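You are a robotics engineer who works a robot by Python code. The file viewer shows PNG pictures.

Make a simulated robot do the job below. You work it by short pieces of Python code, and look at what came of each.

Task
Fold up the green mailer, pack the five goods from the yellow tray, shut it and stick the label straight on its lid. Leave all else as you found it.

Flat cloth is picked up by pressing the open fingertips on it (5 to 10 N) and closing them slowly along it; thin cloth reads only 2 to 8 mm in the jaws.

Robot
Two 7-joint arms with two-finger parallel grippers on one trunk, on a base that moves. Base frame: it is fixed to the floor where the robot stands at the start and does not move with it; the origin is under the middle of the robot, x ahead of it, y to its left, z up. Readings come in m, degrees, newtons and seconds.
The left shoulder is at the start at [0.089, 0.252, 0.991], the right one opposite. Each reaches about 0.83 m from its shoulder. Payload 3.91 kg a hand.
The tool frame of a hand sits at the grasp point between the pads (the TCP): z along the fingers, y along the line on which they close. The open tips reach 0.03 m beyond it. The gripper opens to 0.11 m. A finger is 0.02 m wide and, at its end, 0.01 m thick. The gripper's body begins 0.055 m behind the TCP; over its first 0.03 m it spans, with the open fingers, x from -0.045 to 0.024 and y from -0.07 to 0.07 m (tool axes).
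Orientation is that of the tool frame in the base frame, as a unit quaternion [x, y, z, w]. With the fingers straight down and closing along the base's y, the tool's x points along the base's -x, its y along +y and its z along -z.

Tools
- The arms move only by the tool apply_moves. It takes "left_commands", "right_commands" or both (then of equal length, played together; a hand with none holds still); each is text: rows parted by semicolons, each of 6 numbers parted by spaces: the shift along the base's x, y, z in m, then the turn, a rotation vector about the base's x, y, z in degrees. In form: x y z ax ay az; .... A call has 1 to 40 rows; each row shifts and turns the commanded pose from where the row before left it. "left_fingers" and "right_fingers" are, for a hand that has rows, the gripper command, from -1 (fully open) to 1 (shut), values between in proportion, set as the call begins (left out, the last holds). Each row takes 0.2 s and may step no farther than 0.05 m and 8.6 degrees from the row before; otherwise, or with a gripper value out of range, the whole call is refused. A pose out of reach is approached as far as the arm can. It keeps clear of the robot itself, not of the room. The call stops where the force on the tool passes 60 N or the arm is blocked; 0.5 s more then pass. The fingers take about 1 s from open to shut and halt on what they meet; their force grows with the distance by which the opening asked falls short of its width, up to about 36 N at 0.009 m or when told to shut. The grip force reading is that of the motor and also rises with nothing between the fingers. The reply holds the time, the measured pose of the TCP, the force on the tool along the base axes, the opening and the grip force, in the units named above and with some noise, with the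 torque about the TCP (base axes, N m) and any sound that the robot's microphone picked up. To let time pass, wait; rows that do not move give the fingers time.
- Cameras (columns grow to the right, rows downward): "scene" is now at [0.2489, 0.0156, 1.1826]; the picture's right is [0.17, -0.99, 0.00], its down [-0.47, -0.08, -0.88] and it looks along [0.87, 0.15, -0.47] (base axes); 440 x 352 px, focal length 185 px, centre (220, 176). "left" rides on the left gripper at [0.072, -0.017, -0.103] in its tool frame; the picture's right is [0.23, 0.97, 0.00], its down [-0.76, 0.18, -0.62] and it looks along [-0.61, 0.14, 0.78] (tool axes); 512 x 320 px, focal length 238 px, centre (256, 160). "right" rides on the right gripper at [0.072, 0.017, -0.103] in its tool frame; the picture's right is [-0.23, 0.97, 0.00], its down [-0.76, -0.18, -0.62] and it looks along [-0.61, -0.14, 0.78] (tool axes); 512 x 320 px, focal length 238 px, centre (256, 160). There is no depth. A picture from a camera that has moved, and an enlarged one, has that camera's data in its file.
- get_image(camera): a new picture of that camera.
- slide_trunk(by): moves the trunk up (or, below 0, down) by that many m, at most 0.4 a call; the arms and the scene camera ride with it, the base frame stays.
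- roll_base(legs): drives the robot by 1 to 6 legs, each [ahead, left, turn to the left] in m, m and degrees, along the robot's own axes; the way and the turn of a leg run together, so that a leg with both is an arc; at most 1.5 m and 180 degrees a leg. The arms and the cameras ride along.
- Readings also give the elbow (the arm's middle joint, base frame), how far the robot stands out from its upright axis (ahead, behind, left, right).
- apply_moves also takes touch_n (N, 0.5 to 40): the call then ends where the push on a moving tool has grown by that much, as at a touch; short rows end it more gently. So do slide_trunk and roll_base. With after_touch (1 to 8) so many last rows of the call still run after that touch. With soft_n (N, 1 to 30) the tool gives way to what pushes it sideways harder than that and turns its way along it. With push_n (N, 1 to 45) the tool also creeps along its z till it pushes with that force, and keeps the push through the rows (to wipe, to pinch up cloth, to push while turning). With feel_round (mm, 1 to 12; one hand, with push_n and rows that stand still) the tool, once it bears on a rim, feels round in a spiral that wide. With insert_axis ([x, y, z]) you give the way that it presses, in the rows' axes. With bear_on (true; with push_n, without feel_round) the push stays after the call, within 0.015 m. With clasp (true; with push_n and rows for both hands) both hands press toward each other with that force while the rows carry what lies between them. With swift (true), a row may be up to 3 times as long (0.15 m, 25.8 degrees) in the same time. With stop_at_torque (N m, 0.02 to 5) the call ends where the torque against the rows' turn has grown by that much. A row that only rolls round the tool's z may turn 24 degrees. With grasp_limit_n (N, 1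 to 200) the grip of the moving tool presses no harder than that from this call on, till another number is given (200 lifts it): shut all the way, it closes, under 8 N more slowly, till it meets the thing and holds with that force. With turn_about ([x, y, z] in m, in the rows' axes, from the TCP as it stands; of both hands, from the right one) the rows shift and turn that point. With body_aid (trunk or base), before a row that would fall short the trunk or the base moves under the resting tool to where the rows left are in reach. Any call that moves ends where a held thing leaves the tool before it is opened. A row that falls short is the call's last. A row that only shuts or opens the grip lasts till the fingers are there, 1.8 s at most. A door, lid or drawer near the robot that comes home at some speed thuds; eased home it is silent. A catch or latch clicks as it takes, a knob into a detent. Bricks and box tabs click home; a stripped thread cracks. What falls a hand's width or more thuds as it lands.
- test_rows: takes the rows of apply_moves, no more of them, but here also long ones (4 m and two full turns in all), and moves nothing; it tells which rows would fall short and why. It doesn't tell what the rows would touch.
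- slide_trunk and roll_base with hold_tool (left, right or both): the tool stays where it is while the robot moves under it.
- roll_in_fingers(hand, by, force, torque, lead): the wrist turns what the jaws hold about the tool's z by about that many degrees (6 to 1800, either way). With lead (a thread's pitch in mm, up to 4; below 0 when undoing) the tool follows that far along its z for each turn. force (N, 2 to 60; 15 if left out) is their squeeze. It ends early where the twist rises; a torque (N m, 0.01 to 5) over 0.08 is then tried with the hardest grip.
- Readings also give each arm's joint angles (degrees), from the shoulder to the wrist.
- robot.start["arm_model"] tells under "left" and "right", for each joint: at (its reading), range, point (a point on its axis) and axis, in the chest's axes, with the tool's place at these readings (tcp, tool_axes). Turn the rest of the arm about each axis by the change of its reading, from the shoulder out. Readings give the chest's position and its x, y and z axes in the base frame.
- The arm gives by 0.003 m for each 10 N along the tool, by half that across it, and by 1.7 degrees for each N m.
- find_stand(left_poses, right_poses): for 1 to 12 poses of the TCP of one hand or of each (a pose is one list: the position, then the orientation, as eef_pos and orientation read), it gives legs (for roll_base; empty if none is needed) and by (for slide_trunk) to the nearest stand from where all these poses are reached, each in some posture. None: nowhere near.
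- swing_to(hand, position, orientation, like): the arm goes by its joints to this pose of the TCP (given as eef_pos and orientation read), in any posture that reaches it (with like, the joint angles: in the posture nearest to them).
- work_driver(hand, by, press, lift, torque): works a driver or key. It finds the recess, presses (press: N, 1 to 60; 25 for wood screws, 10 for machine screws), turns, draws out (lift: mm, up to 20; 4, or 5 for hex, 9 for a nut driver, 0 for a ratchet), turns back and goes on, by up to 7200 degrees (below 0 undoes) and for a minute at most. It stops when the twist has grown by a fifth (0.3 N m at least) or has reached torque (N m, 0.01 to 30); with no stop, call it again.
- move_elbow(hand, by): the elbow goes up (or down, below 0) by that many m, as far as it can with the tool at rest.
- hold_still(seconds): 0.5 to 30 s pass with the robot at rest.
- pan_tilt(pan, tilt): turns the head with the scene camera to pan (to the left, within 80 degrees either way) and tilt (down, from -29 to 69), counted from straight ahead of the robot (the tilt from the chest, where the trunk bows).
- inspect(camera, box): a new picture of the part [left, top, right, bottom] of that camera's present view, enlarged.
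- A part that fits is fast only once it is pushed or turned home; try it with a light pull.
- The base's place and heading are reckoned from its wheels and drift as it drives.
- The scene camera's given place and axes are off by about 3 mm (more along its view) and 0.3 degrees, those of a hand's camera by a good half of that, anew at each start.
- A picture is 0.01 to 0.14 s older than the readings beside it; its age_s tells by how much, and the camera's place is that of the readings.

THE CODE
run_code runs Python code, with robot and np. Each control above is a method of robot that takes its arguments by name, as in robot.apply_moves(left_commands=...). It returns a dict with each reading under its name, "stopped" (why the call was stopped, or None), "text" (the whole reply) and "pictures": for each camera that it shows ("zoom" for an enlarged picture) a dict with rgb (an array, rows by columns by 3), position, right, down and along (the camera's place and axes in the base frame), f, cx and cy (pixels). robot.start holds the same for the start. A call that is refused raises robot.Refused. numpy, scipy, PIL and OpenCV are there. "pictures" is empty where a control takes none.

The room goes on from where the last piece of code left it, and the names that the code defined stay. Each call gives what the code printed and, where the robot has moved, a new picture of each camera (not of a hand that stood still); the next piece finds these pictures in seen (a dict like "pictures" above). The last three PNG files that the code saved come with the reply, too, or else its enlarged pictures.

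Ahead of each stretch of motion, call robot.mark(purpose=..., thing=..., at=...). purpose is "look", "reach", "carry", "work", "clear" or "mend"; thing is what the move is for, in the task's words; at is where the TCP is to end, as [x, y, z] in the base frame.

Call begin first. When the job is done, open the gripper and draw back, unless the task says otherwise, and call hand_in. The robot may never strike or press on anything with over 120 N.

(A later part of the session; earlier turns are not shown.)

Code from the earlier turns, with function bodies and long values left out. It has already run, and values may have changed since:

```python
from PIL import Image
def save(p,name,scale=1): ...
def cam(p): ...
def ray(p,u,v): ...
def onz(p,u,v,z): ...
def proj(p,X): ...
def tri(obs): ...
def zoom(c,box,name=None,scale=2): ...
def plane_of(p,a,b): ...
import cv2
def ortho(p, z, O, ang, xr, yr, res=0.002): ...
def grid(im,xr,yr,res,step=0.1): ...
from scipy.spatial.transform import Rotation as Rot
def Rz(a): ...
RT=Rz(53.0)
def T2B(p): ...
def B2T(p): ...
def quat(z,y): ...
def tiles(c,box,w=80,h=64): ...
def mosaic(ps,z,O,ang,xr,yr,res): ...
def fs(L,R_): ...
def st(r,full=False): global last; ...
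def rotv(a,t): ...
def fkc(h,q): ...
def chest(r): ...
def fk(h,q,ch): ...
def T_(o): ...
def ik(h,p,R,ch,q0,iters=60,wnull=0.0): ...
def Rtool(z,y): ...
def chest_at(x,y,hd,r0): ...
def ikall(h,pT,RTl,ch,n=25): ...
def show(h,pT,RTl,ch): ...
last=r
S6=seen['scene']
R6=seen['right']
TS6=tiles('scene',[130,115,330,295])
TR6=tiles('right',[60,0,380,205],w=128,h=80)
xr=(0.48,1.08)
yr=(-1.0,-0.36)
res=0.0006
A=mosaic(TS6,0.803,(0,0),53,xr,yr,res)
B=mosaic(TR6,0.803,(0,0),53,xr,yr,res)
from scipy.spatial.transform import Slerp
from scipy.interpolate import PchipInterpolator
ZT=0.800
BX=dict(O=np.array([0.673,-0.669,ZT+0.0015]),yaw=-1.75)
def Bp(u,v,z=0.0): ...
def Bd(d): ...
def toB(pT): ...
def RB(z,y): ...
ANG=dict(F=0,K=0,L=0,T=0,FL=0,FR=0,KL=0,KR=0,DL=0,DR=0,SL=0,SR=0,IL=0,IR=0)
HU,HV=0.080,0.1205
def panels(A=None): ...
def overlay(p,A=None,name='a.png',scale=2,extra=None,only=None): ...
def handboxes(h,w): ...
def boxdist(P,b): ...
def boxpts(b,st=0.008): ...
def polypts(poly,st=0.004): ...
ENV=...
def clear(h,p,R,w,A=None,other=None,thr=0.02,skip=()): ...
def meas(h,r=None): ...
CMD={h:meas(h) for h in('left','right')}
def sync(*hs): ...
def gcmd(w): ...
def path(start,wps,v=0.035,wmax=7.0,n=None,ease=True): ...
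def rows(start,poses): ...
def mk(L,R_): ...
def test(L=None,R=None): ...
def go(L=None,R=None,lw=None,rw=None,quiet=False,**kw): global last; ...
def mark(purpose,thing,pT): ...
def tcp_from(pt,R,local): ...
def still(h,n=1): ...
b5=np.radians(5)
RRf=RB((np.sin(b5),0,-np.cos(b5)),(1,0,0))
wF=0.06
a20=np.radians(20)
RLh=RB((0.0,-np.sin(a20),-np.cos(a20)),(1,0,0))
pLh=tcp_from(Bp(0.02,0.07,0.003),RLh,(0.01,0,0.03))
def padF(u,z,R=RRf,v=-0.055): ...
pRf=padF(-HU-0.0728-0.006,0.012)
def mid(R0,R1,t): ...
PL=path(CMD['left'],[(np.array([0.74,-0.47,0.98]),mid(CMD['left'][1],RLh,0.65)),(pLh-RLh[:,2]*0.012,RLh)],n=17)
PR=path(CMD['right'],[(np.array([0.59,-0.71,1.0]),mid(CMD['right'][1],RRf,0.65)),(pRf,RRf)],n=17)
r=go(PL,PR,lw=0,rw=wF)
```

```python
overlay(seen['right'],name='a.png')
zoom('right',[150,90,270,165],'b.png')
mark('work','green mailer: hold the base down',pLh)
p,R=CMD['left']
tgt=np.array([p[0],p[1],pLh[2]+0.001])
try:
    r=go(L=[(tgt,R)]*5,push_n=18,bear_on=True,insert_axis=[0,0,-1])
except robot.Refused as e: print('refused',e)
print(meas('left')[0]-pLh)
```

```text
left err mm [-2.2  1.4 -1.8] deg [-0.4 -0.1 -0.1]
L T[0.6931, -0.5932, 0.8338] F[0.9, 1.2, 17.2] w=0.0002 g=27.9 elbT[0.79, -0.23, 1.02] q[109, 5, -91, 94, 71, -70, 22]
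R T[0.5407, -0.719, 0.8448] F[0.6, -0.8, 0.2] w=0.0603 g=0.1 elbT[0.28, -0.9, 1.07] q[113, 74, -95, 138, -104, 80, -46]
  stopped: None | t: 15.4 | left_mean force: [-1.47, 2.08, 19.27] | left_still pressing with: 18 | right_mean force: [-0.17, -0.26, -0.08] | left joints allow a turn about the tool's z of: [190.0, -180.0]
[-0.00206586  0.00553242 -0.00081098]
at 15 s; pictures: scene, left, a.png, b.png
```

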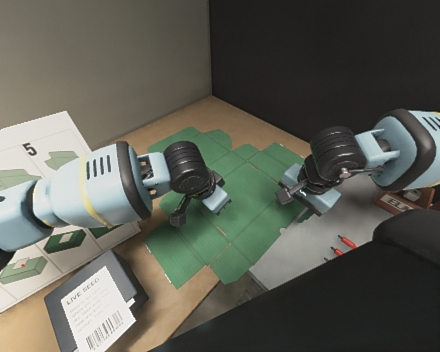

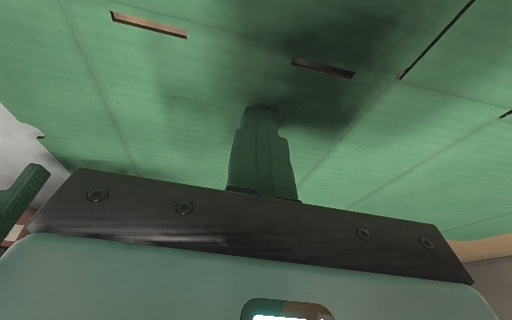

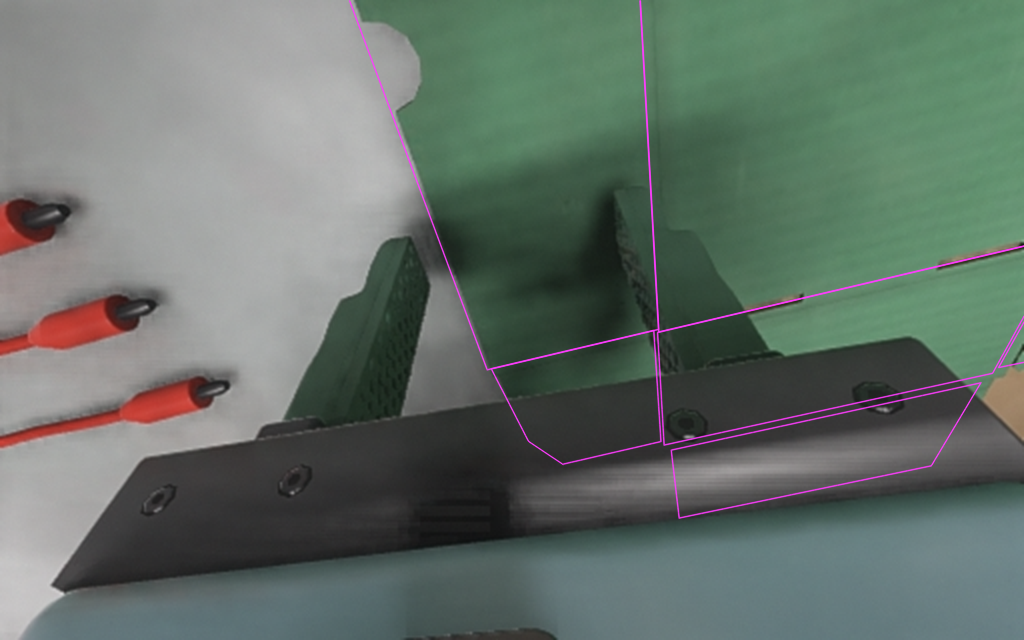

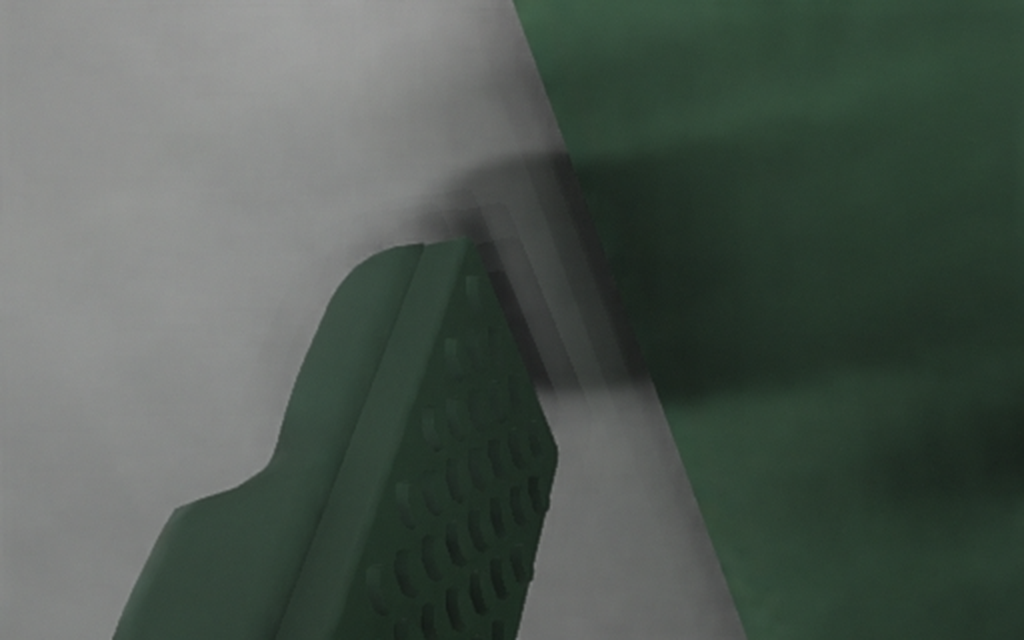

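```python
def padpos(h,w,side,r=None):
    p,R=meas(h,r);return toB(p+R@np.array([0,side*w/2,0.03]))
mark('reach','green mailer: front wall edge',padF(-HU-0.0728-0.005,0.0))
p,R=CMD['right']
r=go(R=path(CMD['right'],[(padF(-HU-0.0728-0.005,-0.004),RRf)],n=5,ease=False),touch_n=2.5)
print('pad',np.round(padpos('right',wF,-1),4))
zoom('right',[150,90,270,165],'b.png')
```

```text
right err mm [0.6 1.5 4.6] deg [-0.1 -0.3  0.1]
L T[0.6931, -0.5932, 0.8338] F[1.4, 2.5, 16.3] w=0.0002 g=28.0 elbT[0.79, -0.23, 1.02] q[109, 5, -91, 94, 71, -70, 22]
R T[0.5415, -0.7185, 0.8331] F[0.5, -0.4, 0.8] w=0.0603 g=0.1 elbT[0.28, -0.9, 1.07] q[112, 74, -95, 138, -106, 79, -46]
  stopped: stopped in row 5 (right hand): the force on the tool changed by as much as was asked; the commanded pose now lies on the row's line, as far along as the tool got | t: 17.0 | left_still pressing with: 18 | right joints allow a turn about the tool's z of: [220.0, -120.0] | stopped in row 5 (right hand): the force on the tool changed by as much as was asked; the commanded pose now lies on the row's line, as far along as the tool got
pad [-0.1571 -0.0536  0.0005]
at 17 s; pictures: scene, right, b.png
```

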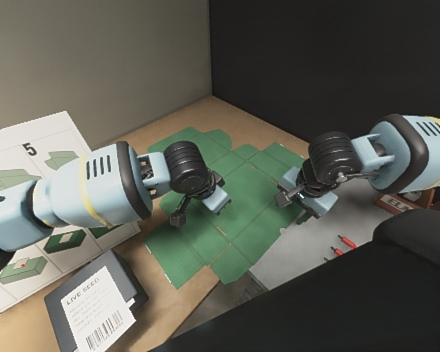

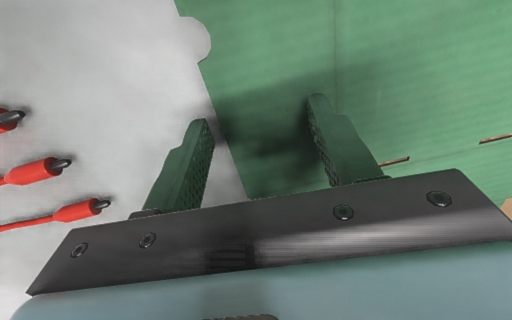

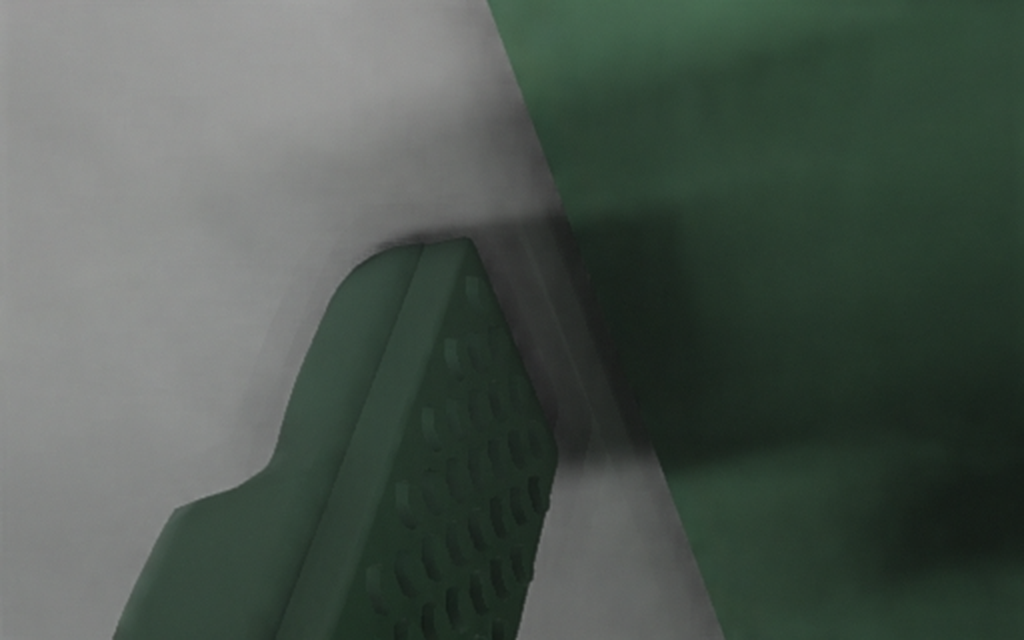

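```python
p,R=CMD['right']
mark('reach','green mailer: front wall edge',p+Bd((0.005,0,0)))
r=go(R=[(p+Bd((d,0,0.0003)),R) for d in (0.0015,0.003,0.004,0.005,0.006,0.007,0.008)],touch_n=3.5)
print('pad',np.round(padpos('right',wF,-1),4))
zoom('right',[150,90,270,165],'b.png')
```

```text
right err mm [-2.6 -1.4  0.3] deg [0.1 0.1 0. ]
L T[0.6932, -0.5933, 0.8338] F[0.9, 1.6, 16.1] w=0.0002 g=27.8 elbT[0.79, -0.23, 1.02] q[109, 5, -91, 94, 71, -70, 22]
R T[0.5469, -0.7202, 0.8337] F[-0.6, 0.0, -0.4] w=0.0604 g=0.7 elbT[0.28, -0.9, 1.07] q[112, 73, -95, 137, -105, 79, -46]
  stopped: stopped in row 7 (right hand): the force on the tool changed by as much as was asked; the commanded pose now lies on the row's line, as far along as the tool got | t: 19.7 | left_still pressing with: 18 | right joints allow a turn about the tool's z of: [220.0, -120.0] | stopped in row 7 (right hand): the force on the tool changed by as much as was asked; the commanded pose now lies on the row's line, as far along as the tool got
pad [-0.1517 -0.0551  0.0011]
at 20 s; pictures: scene, right, b.png
```

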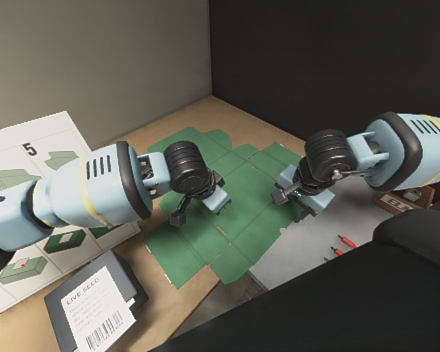

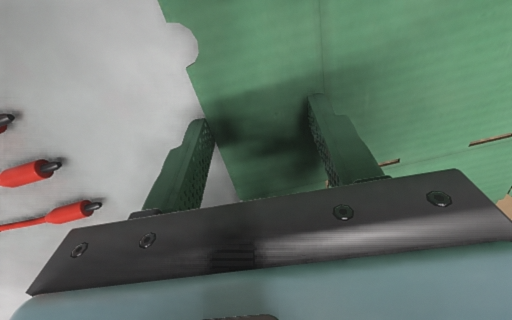

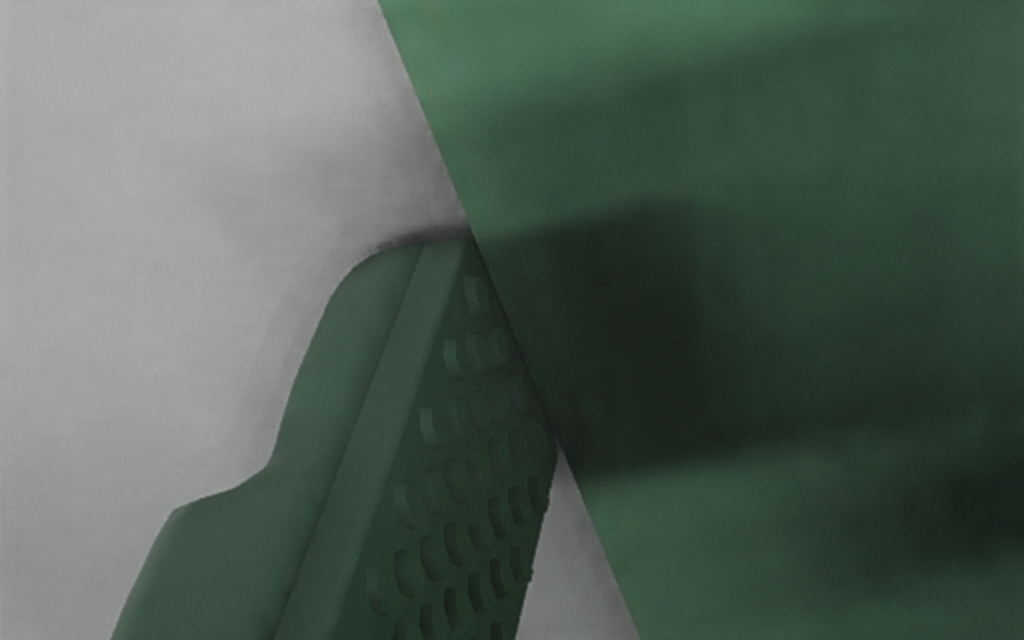

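```python
p0,R=CMD['right'];pad0=padpos('right',wF,-1)
hu=-0.079;Rr=hu-pad0[0]
def arcF(th,d): 
    t=np.radians(th);return (p0+Bd((Rr-(Rr-d)*np.cos(t),0,(Rr-d)*np.sin(t))),R)
P=[arcF(0,0.0016),arcF(0,0.0016)]+[arcF(t,0.0016+t*0.00002) for t in (2,6,12,19,26,33,40)]
mark('work','green mailer: fold the front wall up',P[-1][0])
r=go(R=P)
print('pad',np.round(padpos('right',wF,-1),4))
overlay(seen['left'],dict(F=40),name='a.png')
```

```text
right err mm [ 0.9  1.6 -0.6] deg [-0.1 -0.  -0. ]
L T[0.6932, -0.5933, 0.8338] F[1.8, 1.6, 19.5] w=0.0002 g=27.6 elbT[0.79, -0.23, 1.02] q[109, 5, -91, 94, 71, -70, 22]
R T[0.5666, -0.7192, 0.8783] F[0.4, 0.3, 0.4] w=0.0603 g=0.1 elbT[0.3, -0.9, 1.08] q[116, 70, -90, 135, -97, 85, -46]
  stopped: None | t: 21.9 | left_still pressing with: 18 | right joints allow a turn about the tool's z of: [220.0, -120.0]
pad [-0.132  -0.0535  0.0457]
at 22 s; pictures: scene, right, a.png
```

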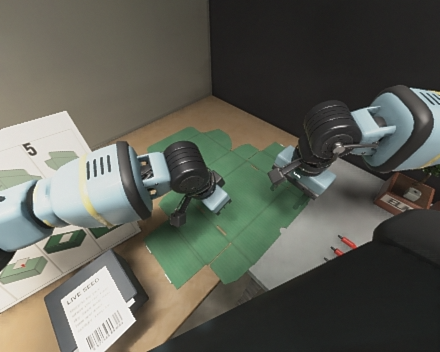

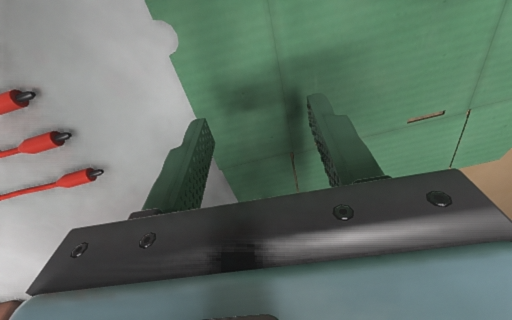

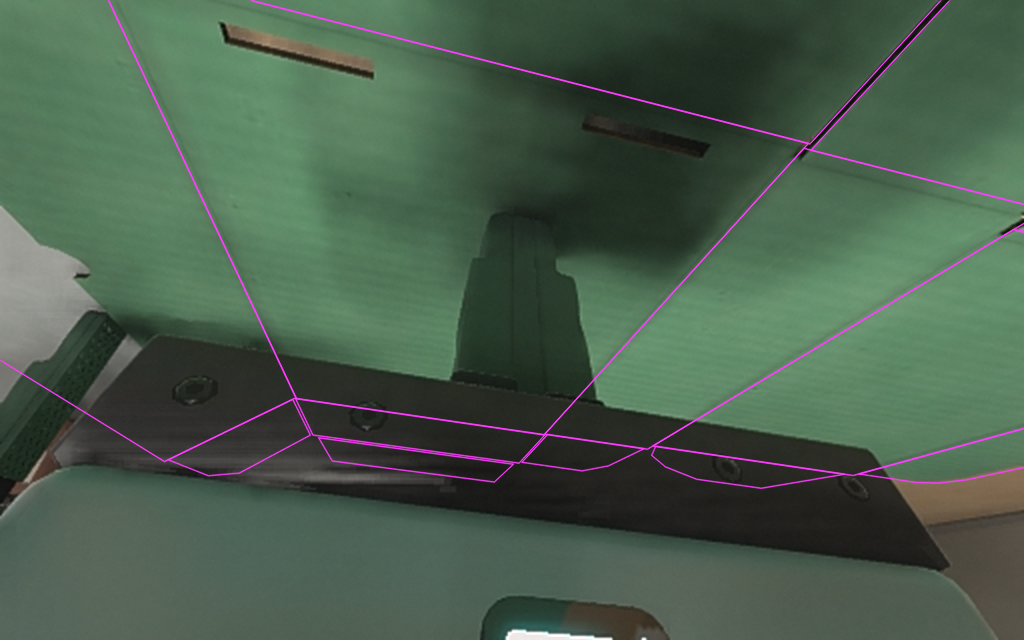

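```python
def pic(c): return robot.get_image(camera=c)['pictures'][c]
overlay(pic('right'),name='a.png')
z=zoom('left',[0,90,96,150],'b.png')
z=zoom('left',[100,0,196,60],'c.png')
```

```text
at 22 s; pictures: a.png, b.png, c.png
```

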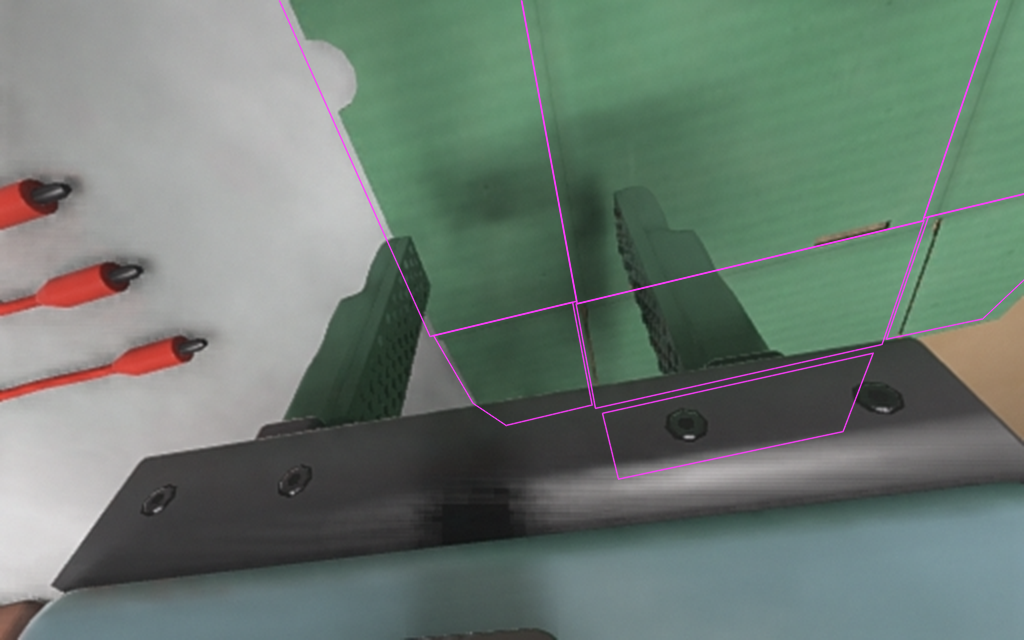

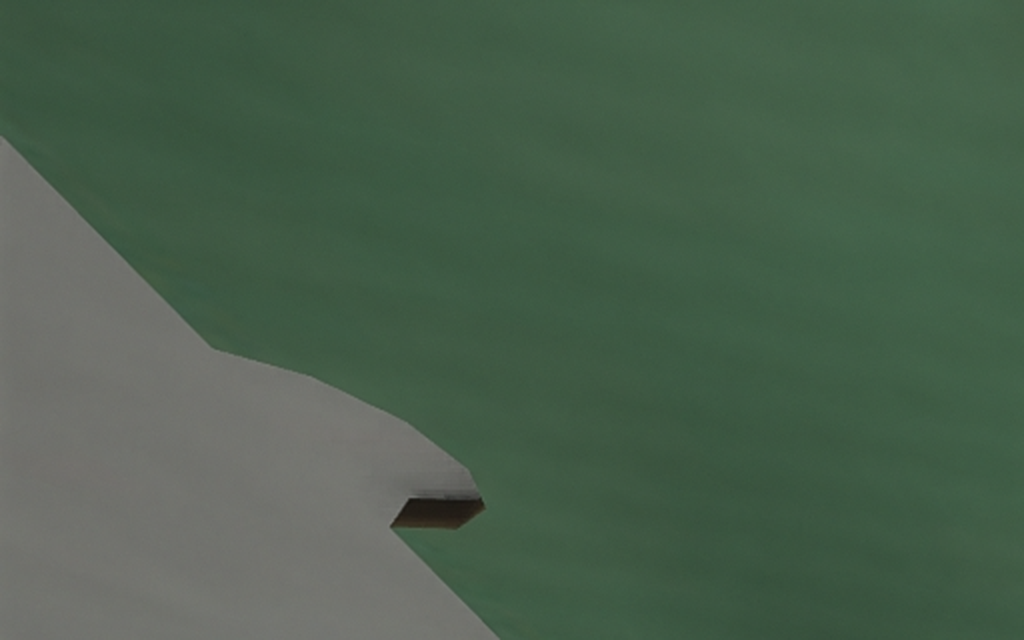

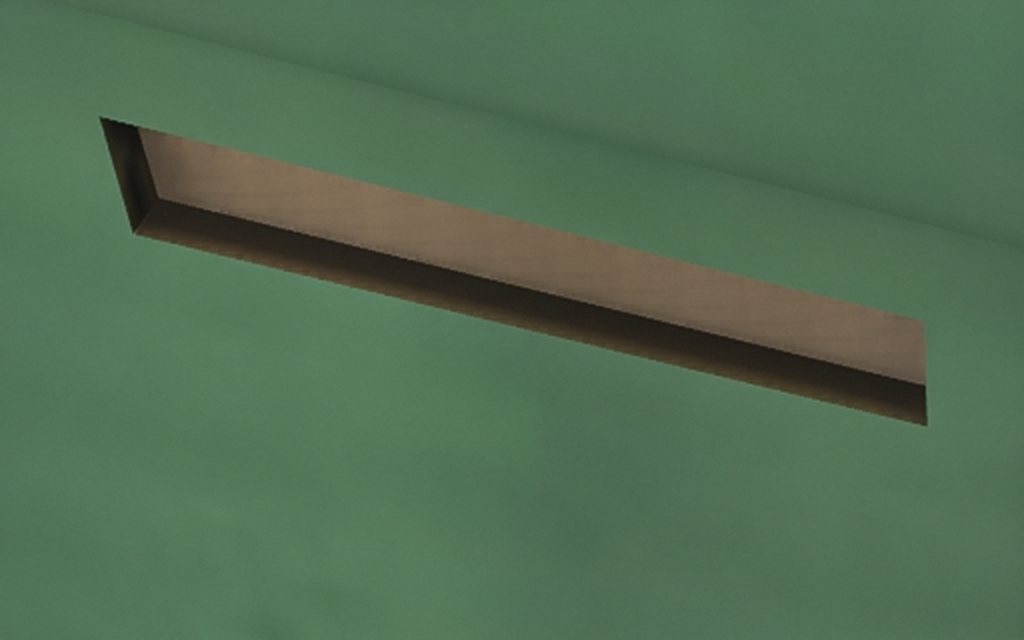

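```python
def vert(p,top,bot,zb=ZT):
    B=onz(p,*bot,zb);o,d=ray(p,*top);t=((B-o)[:2]@d[:2])/(d[:2]@d[:2]);return (o+d*t)[2]-zb,np.round(toB(B2T(B)),4)
print('thickness',vert(z,(135/2,235/2),(158/2,196/2)))
z2=zoom('left',[0,90,96,150]);print(vert(z2,(391/2,526/2),(410/2,498/2)))
TR=tiles('right',[100,0,512,210],w=128,h=80)
xr=(0.50,0.82);yr=(-0.90,-0.58);res=0.0003
A=grid(mosaic(TR,0.802,(0,0),53,xr,yr,res),xr,yr,res,0.05)
def drawmodel(A,xr,yr,res,Aa=None):
    for k,poly in panels(Aa).items():
        pts=np.c_[(yr[1]-poly[:,1])/res,(xr[1]-poly[:,0])/res]
        cv2.polylines(A,[np.round(pts*16).astype(np.int32)],True,(255,60,255),1,cv2.LINE_AA,4)
    return A
Image.fromarray(drawmodel(A,xr,yr,res)).save('a.png')
TS=tiles('scene',[130,115,330,295]);xr=(0.48,1.08);yr=(-1.0,-0.36);res=0.0006
Image.fromarray(drawmodel(mosaic(TS,0.802,(0,0),53,xr,yr,res),xr,yr,res)).save('b.png')
```

```text
thickness (np.float64(0.0027980197820417496), array([-0.0571,  0.1103,  0.    ]))
(np.float64(0.0026667758428666755), array([-0.1494, -0.0108,  0.    ]))
at 22 s; pictures: a.png, b.png
```

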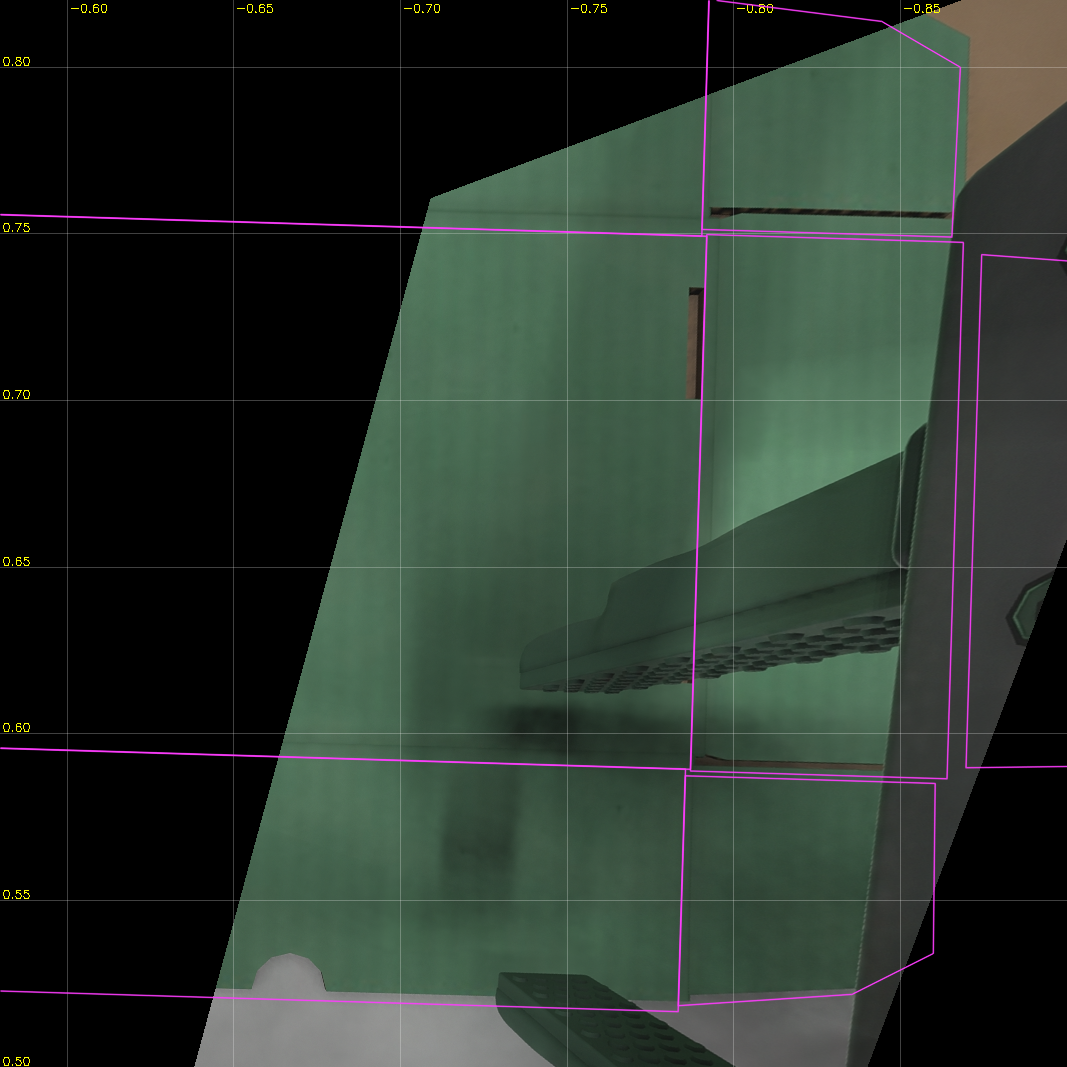

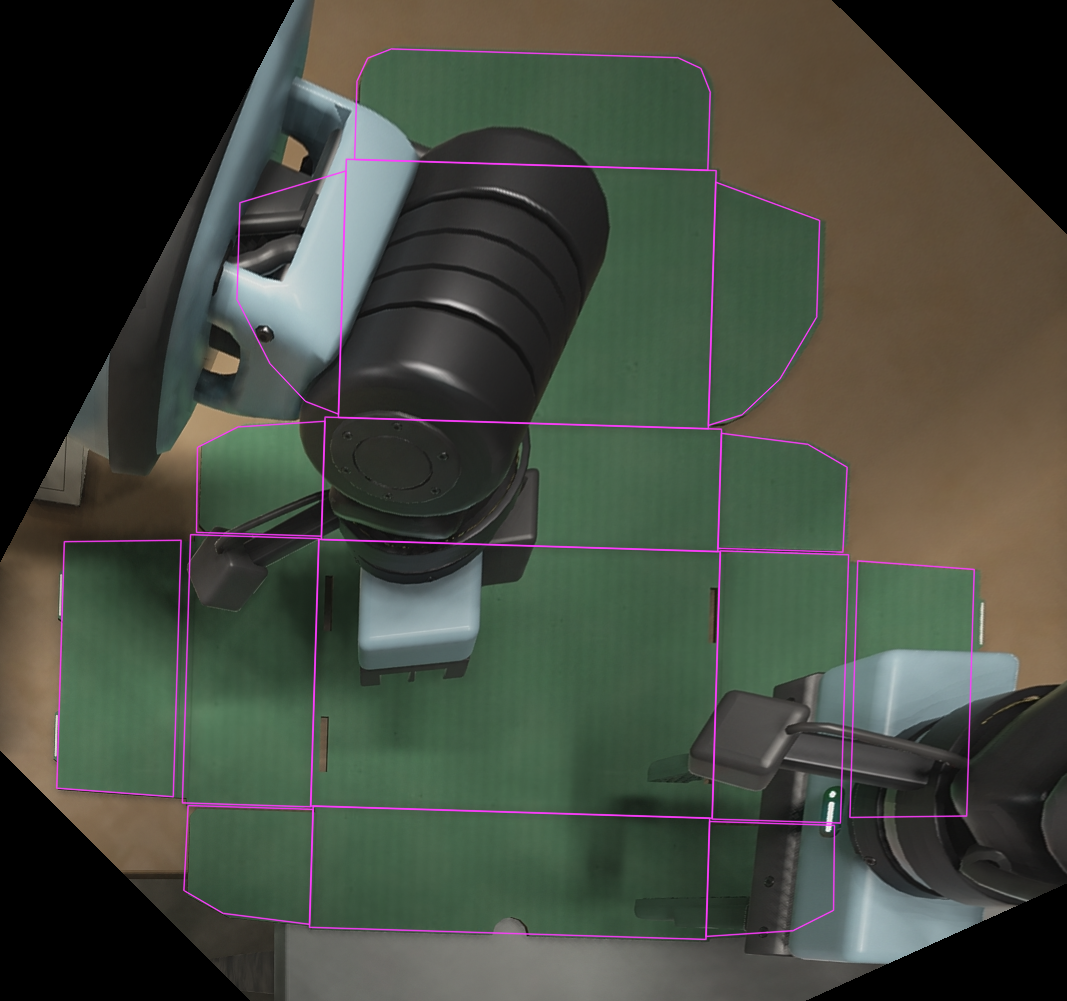

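```python
BX['O'][:2]+=[0.0008,-0.0008]
sync('right')
vF=-0.024
mark('mend','green mailer: front wall edge',padF(-0.1555,0.0,v=vF))
r=go(R=path(CMD['right'],[(padF(-0.156,0.012,v=vF),RRf),(padF(-0.1565,0.0035,v=vF),RRf,0.008)],v=0.02),quiet=True)
p,R=CMD['right']
r=go(R=[(p+[0,0,-d],R) for d in (0.002,0.004,0.006)],touch_n=2.5)
print('pad',np.round(padpos('right',wF,-1),4))
p,R=CMD['right'];pd=padpos('right',wF,-1)
d=-0.1517-pd[0]
r=go(R=[(p+Bd((d*f,0,0)),R) for f in (0.6,1,1,1,1,1)],push_n=6,insert_axis=list(T2B(Bd((1,0,0)))))
print('pad',np.round(padpos('right',wF,-1),4))
zoom('right',[150,90,270,165],'b.png'); zoom('left',[0,90,128,170],'c.png')
```

```text
right err mm [ 0.6 -0.3  3.7] deg [ 0.   0.1 -0.2]
L T[0.6932, -0.5933, 0.8338] F[-0.1, 2.5, 17.7] w=0.0002 g=27.9 elbT[0.79, -0.23, 1.02] q[109, 5, -91, 94, 71, -70, 22]
R T[0.5445, -0.6902, 0.8337] F[-0.1, -0.9, -0.2] w=0.0603 g=0.0 elbT[0.3, -0.9, 1.06] q[110, 69, -93, 140, -106, 81, -40]
  stopped: stopped in row 3 (right hand): the force on the tool changed by as much as was asked; the commanded pose now lies on the row's line, as far along as the tool got | t: 24.6 | left_still pressing with: 18 | right joints allow a turn about the tool's z of: [210.0, -130.0] | stopped in row 3 (right hand): the force on the tool changed by as much as was asked; the commanded pose now lies on the row's line, as far along as the tool got
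pad [-0.156  -0.0242  0.0013]
  right err mm [ 1.9 -1.1 -0.4] deg [-0.   0.5  0.1]
L T[0.6932, -0.5934, 0.8338] F[0.9, 1.9, 18.3] w=0.0002 g=28.2 elbT[0.79, -0.23, 1.02] q[109, 5, -91, 94, 71, -70, 22]
R T[0.5507, -0.6914, 0.8333] F[-4.4, -0.5, 0.5] w=0.0610 g=3.1 elbT[0.31, -0.9, 1.06] q[110, 68, -93, 138, -106, 82, -40]
  stopped: None | t: 25.9 | left_mean force: [-0.88, 2.02, 18.05] | left_still pressing with: 18 | right_mean force: [-2.74, -3.66, -0.41] | right joints allow a turn about the tool's z of: [210.0, -130.0]
pad [-0.15   -0.0254  0.0011]
at 26 s; pictures: scene, right, b.png, c.png
```

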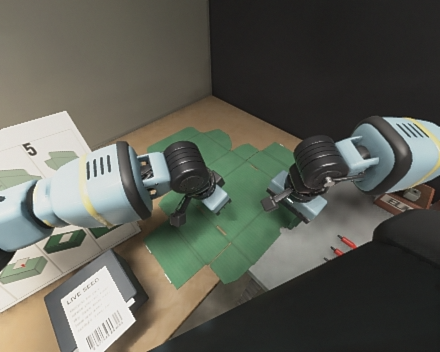

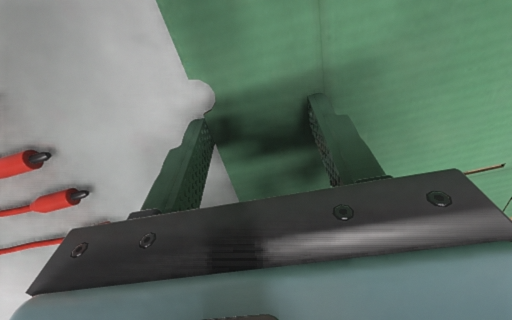

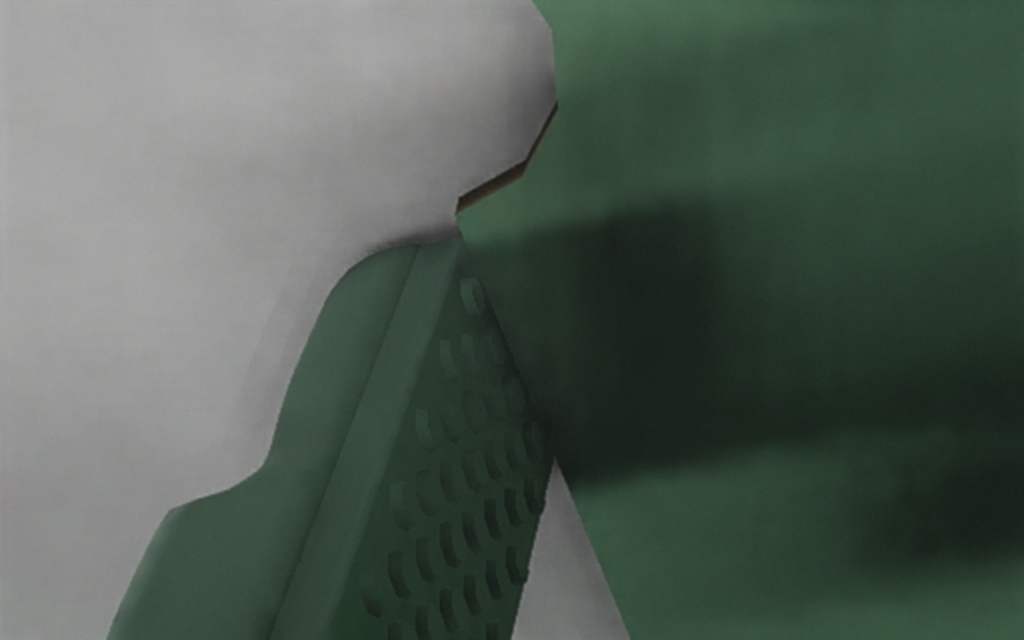

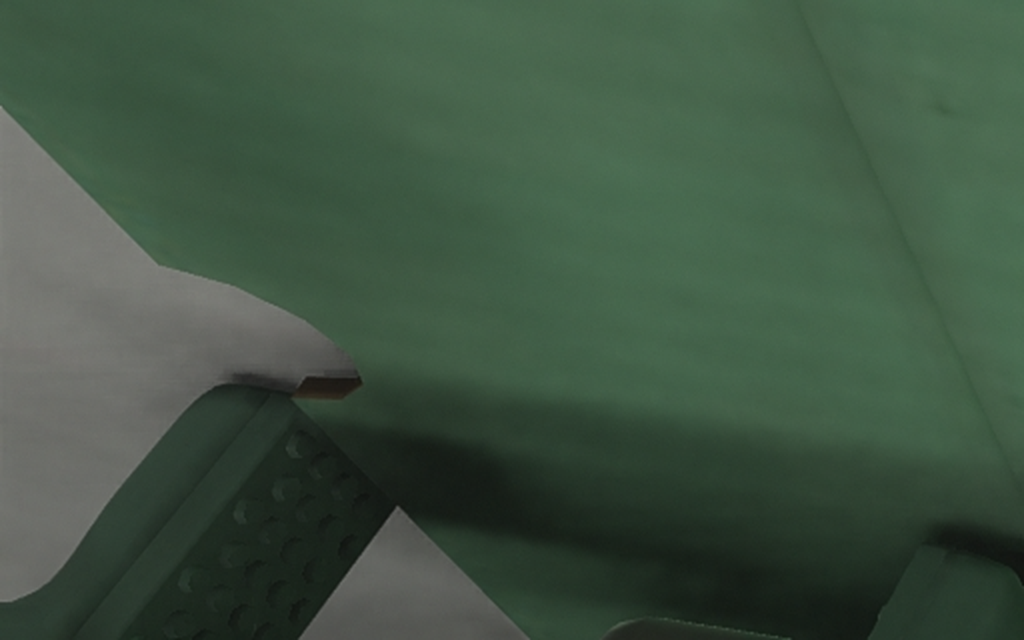

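```python
p0,R=CMD['right'];pad0=padpos('right',wF,-1);Rr=0.072
UX=list(T2B(Bd((1,0,0))))
def arcF(th,d=0): 
    t=np.radians(th);return (p0+Bd((Rr-(Rr-d)*np.cos(t),0,(Rr-d)*np.sin(t))),R)
P=[arcF(t) for t in (0,0,0.7,1.5,2.5,3.8,5.2,6.5,6.5,6.5)]
mark('work','green mailer: fold the front wall up',P[-1][0])
r=go(R=P,push_n=7,insert_axis=UX)
print('pad',np.round(padpos('right',wF,-1),4))
zoom('right',[150,90,270,165],'b.png'); zoom('left',[0,90,128,170],'c.png')
```

```text
right err mm [6.6 0.7 0.4] deg [-0.  -0.4 -0. ]
L T[0.6947, -0.5938, 0.834] F[1.2, 2.1, 18.3] w=0.0002 g=27.8 elbT[0.79, -0.23, 1.02] q[109, 5, -91, 94, 71, -70, 22]
R T[0.5578, -0.6907, 0.8419] F[0.4, -0.1, 0.2] w=0.0601 g=0.0 elbT[0.31, -0.9, 1.06] q[110, 68, -92, 138, -104, 82, -40]
  stopped: None | t: 28.2 | left_mean force: [-0.65, 2.69, 18.44] | left_still pressing with: 18 | right_mean force: [0.03, 0.23, -0.26] | right joints allow a turn about the tool's z of: [210.0, -130.0]
pad [-0.1427 -0.0244  0.0095]
at 28 s; pictures: scene, right, b.png, c.png
```

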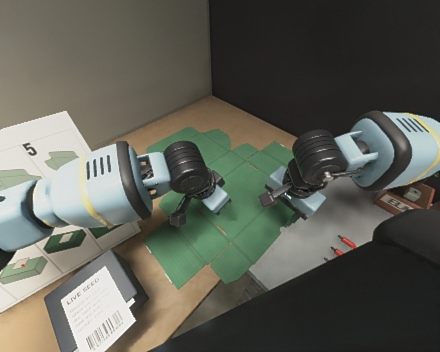

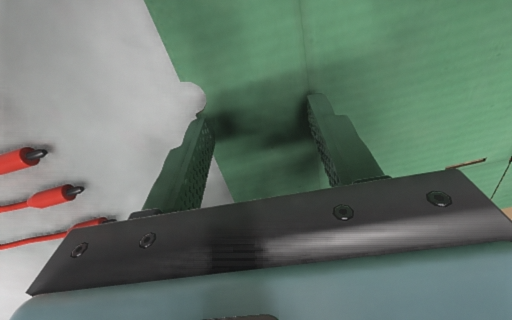

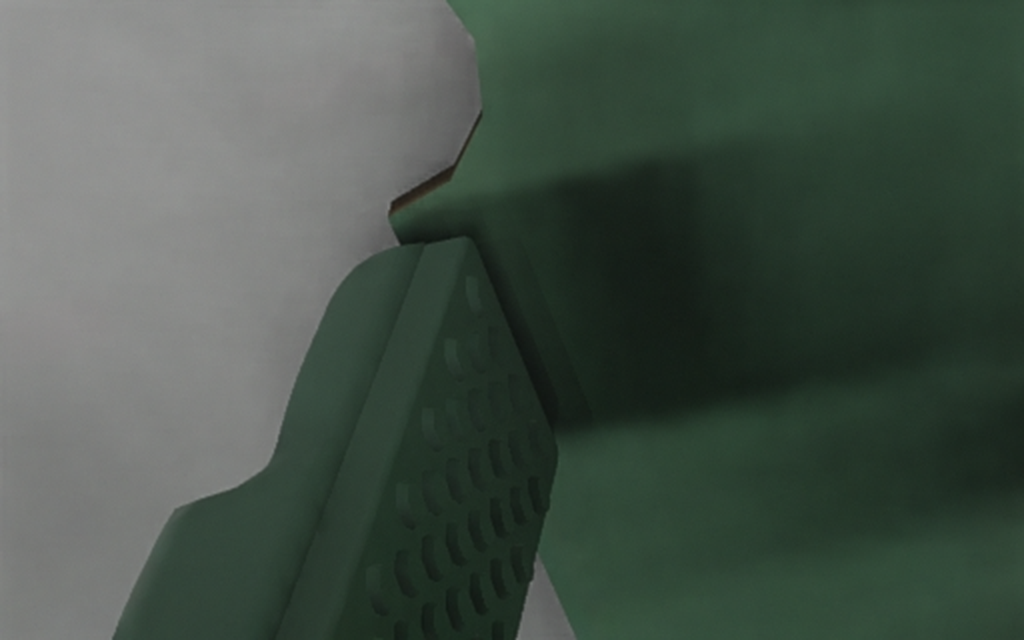

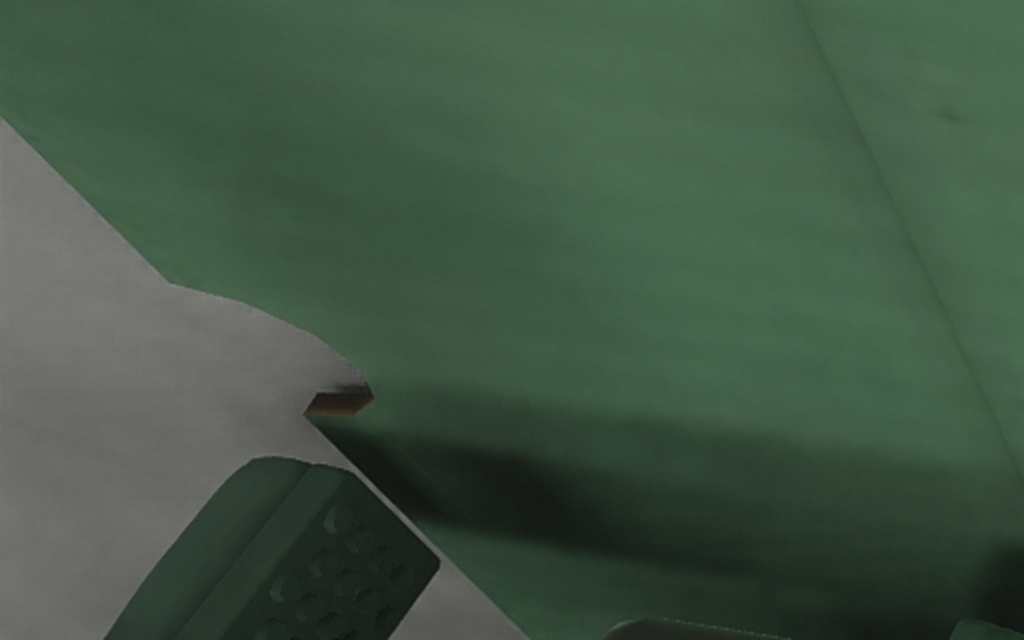

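```python
zs=zoom('left',[100,0,196,60],'a.png'); zn=zoom('left',[0,90,96,150],'b.png')
Zg=zoom('scene',[215,245,295,309],'c.png')
for nm,p_,uv in (('slot before',z,(135/2,235/2)),('slot before2',z,(927/2,426/2)),('notch before',z2,(391/2,526/2)),('notch before L',z2,(212/2,347/2))):
    print(nm,np.round(B2T(onz(p_,*uv,ZT+0.0028)),4))
```

```text
slot before [ 0.6194 -0.5571  0.8028]
slot before2 [ 0.6517 -0.558   0.8028]
notch before [ 0.5236 -0.675   0.8028]
notch before L [ 0.5241 -0.6534  0.8028]
at 28 s; pictures: a.png, b.png, c.png
```

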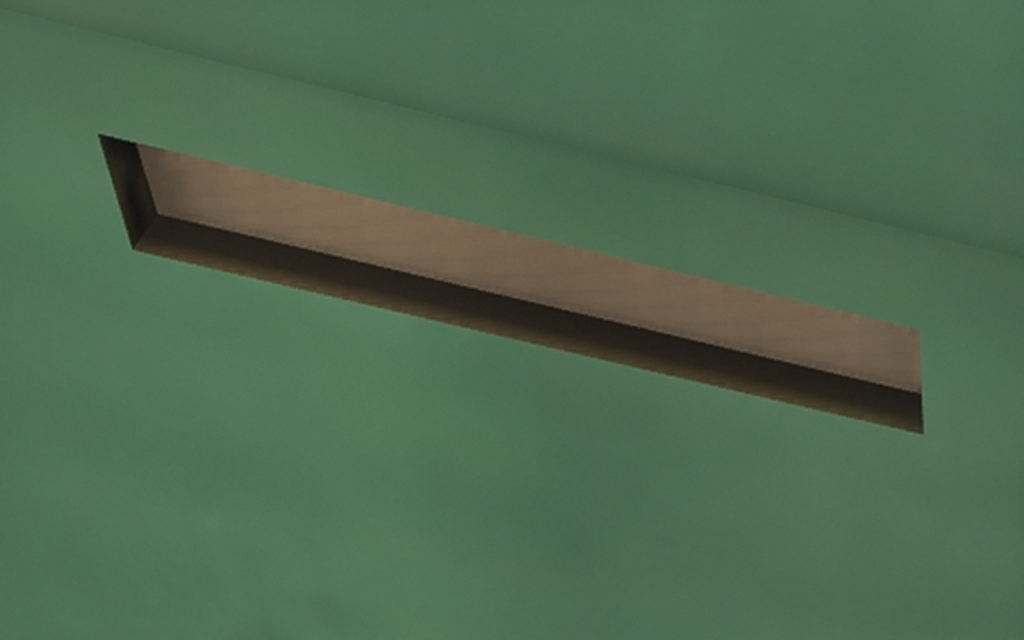

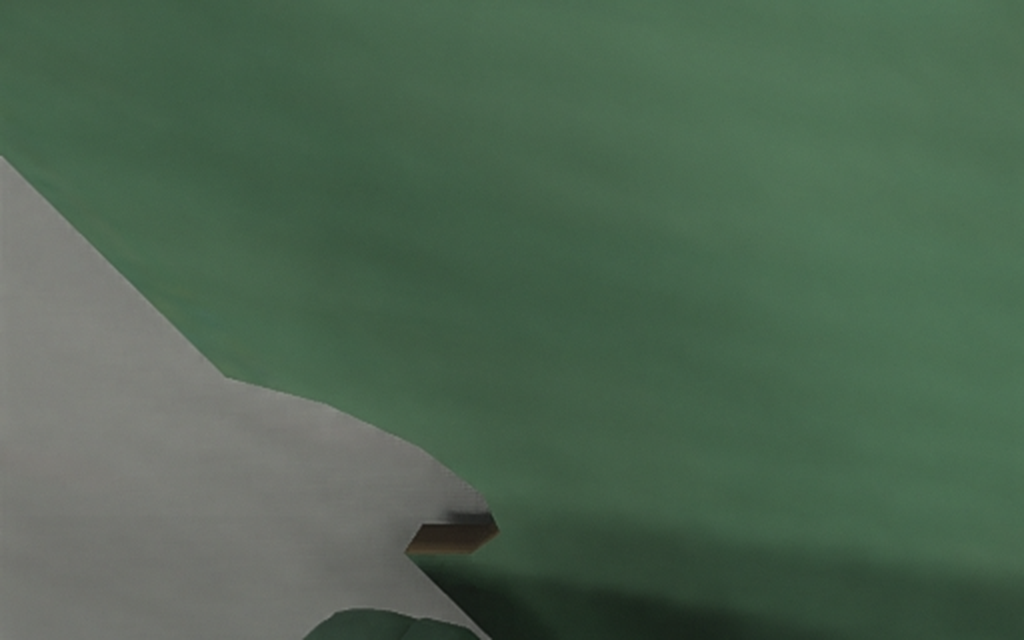

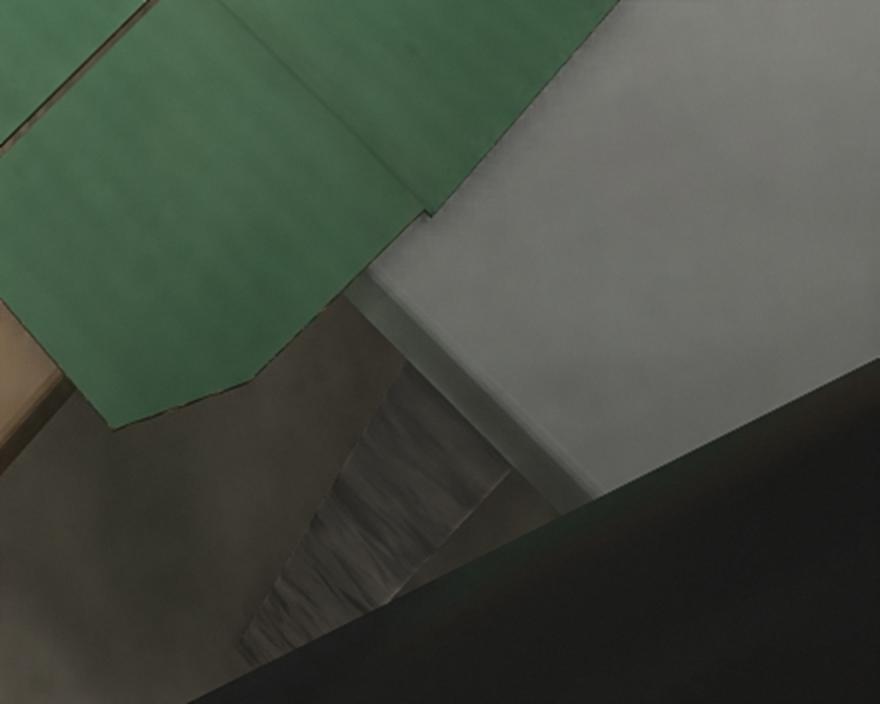

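```python
for nm,p_,uv in (('slot',zs,(133/2,249/2)),('slot2',zs,(923/2,434/2)),('notch',zn,(405/2,552/2)),('notch L',zn,(226/2,377/2))):
    print(nm,np.round(B2T(onz(p_,*uv,ZT+0.0028)),4))
print('white table left edge',np.round(B2T(onz(Zg,368/2,270/2,0.8)),4),np.round(B2T(onz(Zg,598/2,497/2,0.8)),4),'wood edge',np.round(B2T(onz(Zg,62/2,373/2,0.8)),4))
print('wall corner',np.round(B2T(onz(Zg,431/2,215/2,0.8028)),4),'ear',np.round(B2T(onz(Zg,250/2,378/2,0.8028)),4),np.round(B2T(onz(Zg,112/2,428/2,0.8028)),4))
```

```text
slot [ 0.6197 -0.558   0.8028]
slot2 [ 0.652  -0.5587  0.8028]
notch [ 0.5233 -0.6789  0.8028]
notch L [ 0.5236 -0.6572  0.8028]
white table left edge [ 0.5261 -0.5319  0.8   ] [ 0.4694 -0.5321  0.8   ] wood edge [ 0.5571 -0.4742  0.8   ]
wall corner [ 0.5234 -0.5484  0.8028] ear [ 0.5299 -0.4994  0.8028] [ 0.5431 -0.4739  0.8028]
at 28 s; pictures: none, as the robot has not moved
```

```python
BX['O'][:2]+=[0.0008,-0.0008];BX['yaw']=-1.5
mark('mend','green mailer: hold the base down',CMD['left'][0])
sync('left','right')
r=go(L=still('left',3),push_n=28,bear_on=True,insert_axis=[0,0,-1],quiet=True)
wF=0.10;b=np.radians(2.6);RRf=RB((np.sin(b),0,-np.cos(b)),(1,0,0));vF=-0.028
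def padF(u,z,R=None,v=None,w=None): return tcp_from(Bp(u,vF if v is None else v,z),RRf if R is None else R,(0,-(wF if w is None else w)/2,0.03))
mark('mend','green mailer: front wall edge',padF(-0.1555,0.0))
r=go(R=path(CMD['right'],[(padF(-0.157,0.011),RRf),(padF(-0.157,0.004),RRf,0.006)],n=6),rw=wF,quiet=True)
p,R=CMD['right']
r=go(R=[(p+[0,0,-d],R) for d in (0.002,0.004,0.006)],touch_n=2.5)
print('pad',np.round(padpos('right',r['right_gripper_width'],-1),4),'inner',np.round(padpos('right',r['right_gripper_width'],1),4))
zoom('right',[120,90,240,165],'b.png'); zoom('left',[0,90,128,170],'c.png')
```

```text
right err mm [-0.3  0.4  2.7] deg [ 0.2 -0.2  0.1]
L T[0.6946, -0.5936, 0.8339] F[1.7, 2.2, 28.1] w=0.0002 g=28.0 elbT[0.79, -0.23, 1.02] q[109, 5, -91, 94, 71, -70, 22]
R T[0.5652, -0.6954, 0.8329] F[0.0, 0.3, 0.8] w=0.1003 g=0.0 elbT[0.32, -0.9, 1.06] q[110, 66, -92, 134, -103, 83, -42]
  stopped: stopped in row 3 (right hand): the force on the tool changed by as much as was asked; the commanded pose now lies on the row's line, as far along as the tool got | t: 31.9 | left_still pressing with: 28 | right joints allow a turn about the tool's z of: [210.0, -130.0] | stopped in row 3 (right hand): the force on the tool changed by as much as was asked; the commanded pose now lies on the row's line, as far along as the tool got
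pad [-0.1573 -0.0276  0.0005] inner [-0.0571 -0.0274  0.0054]
at 32 s; pictures: scene, right, b.png, c.png
```

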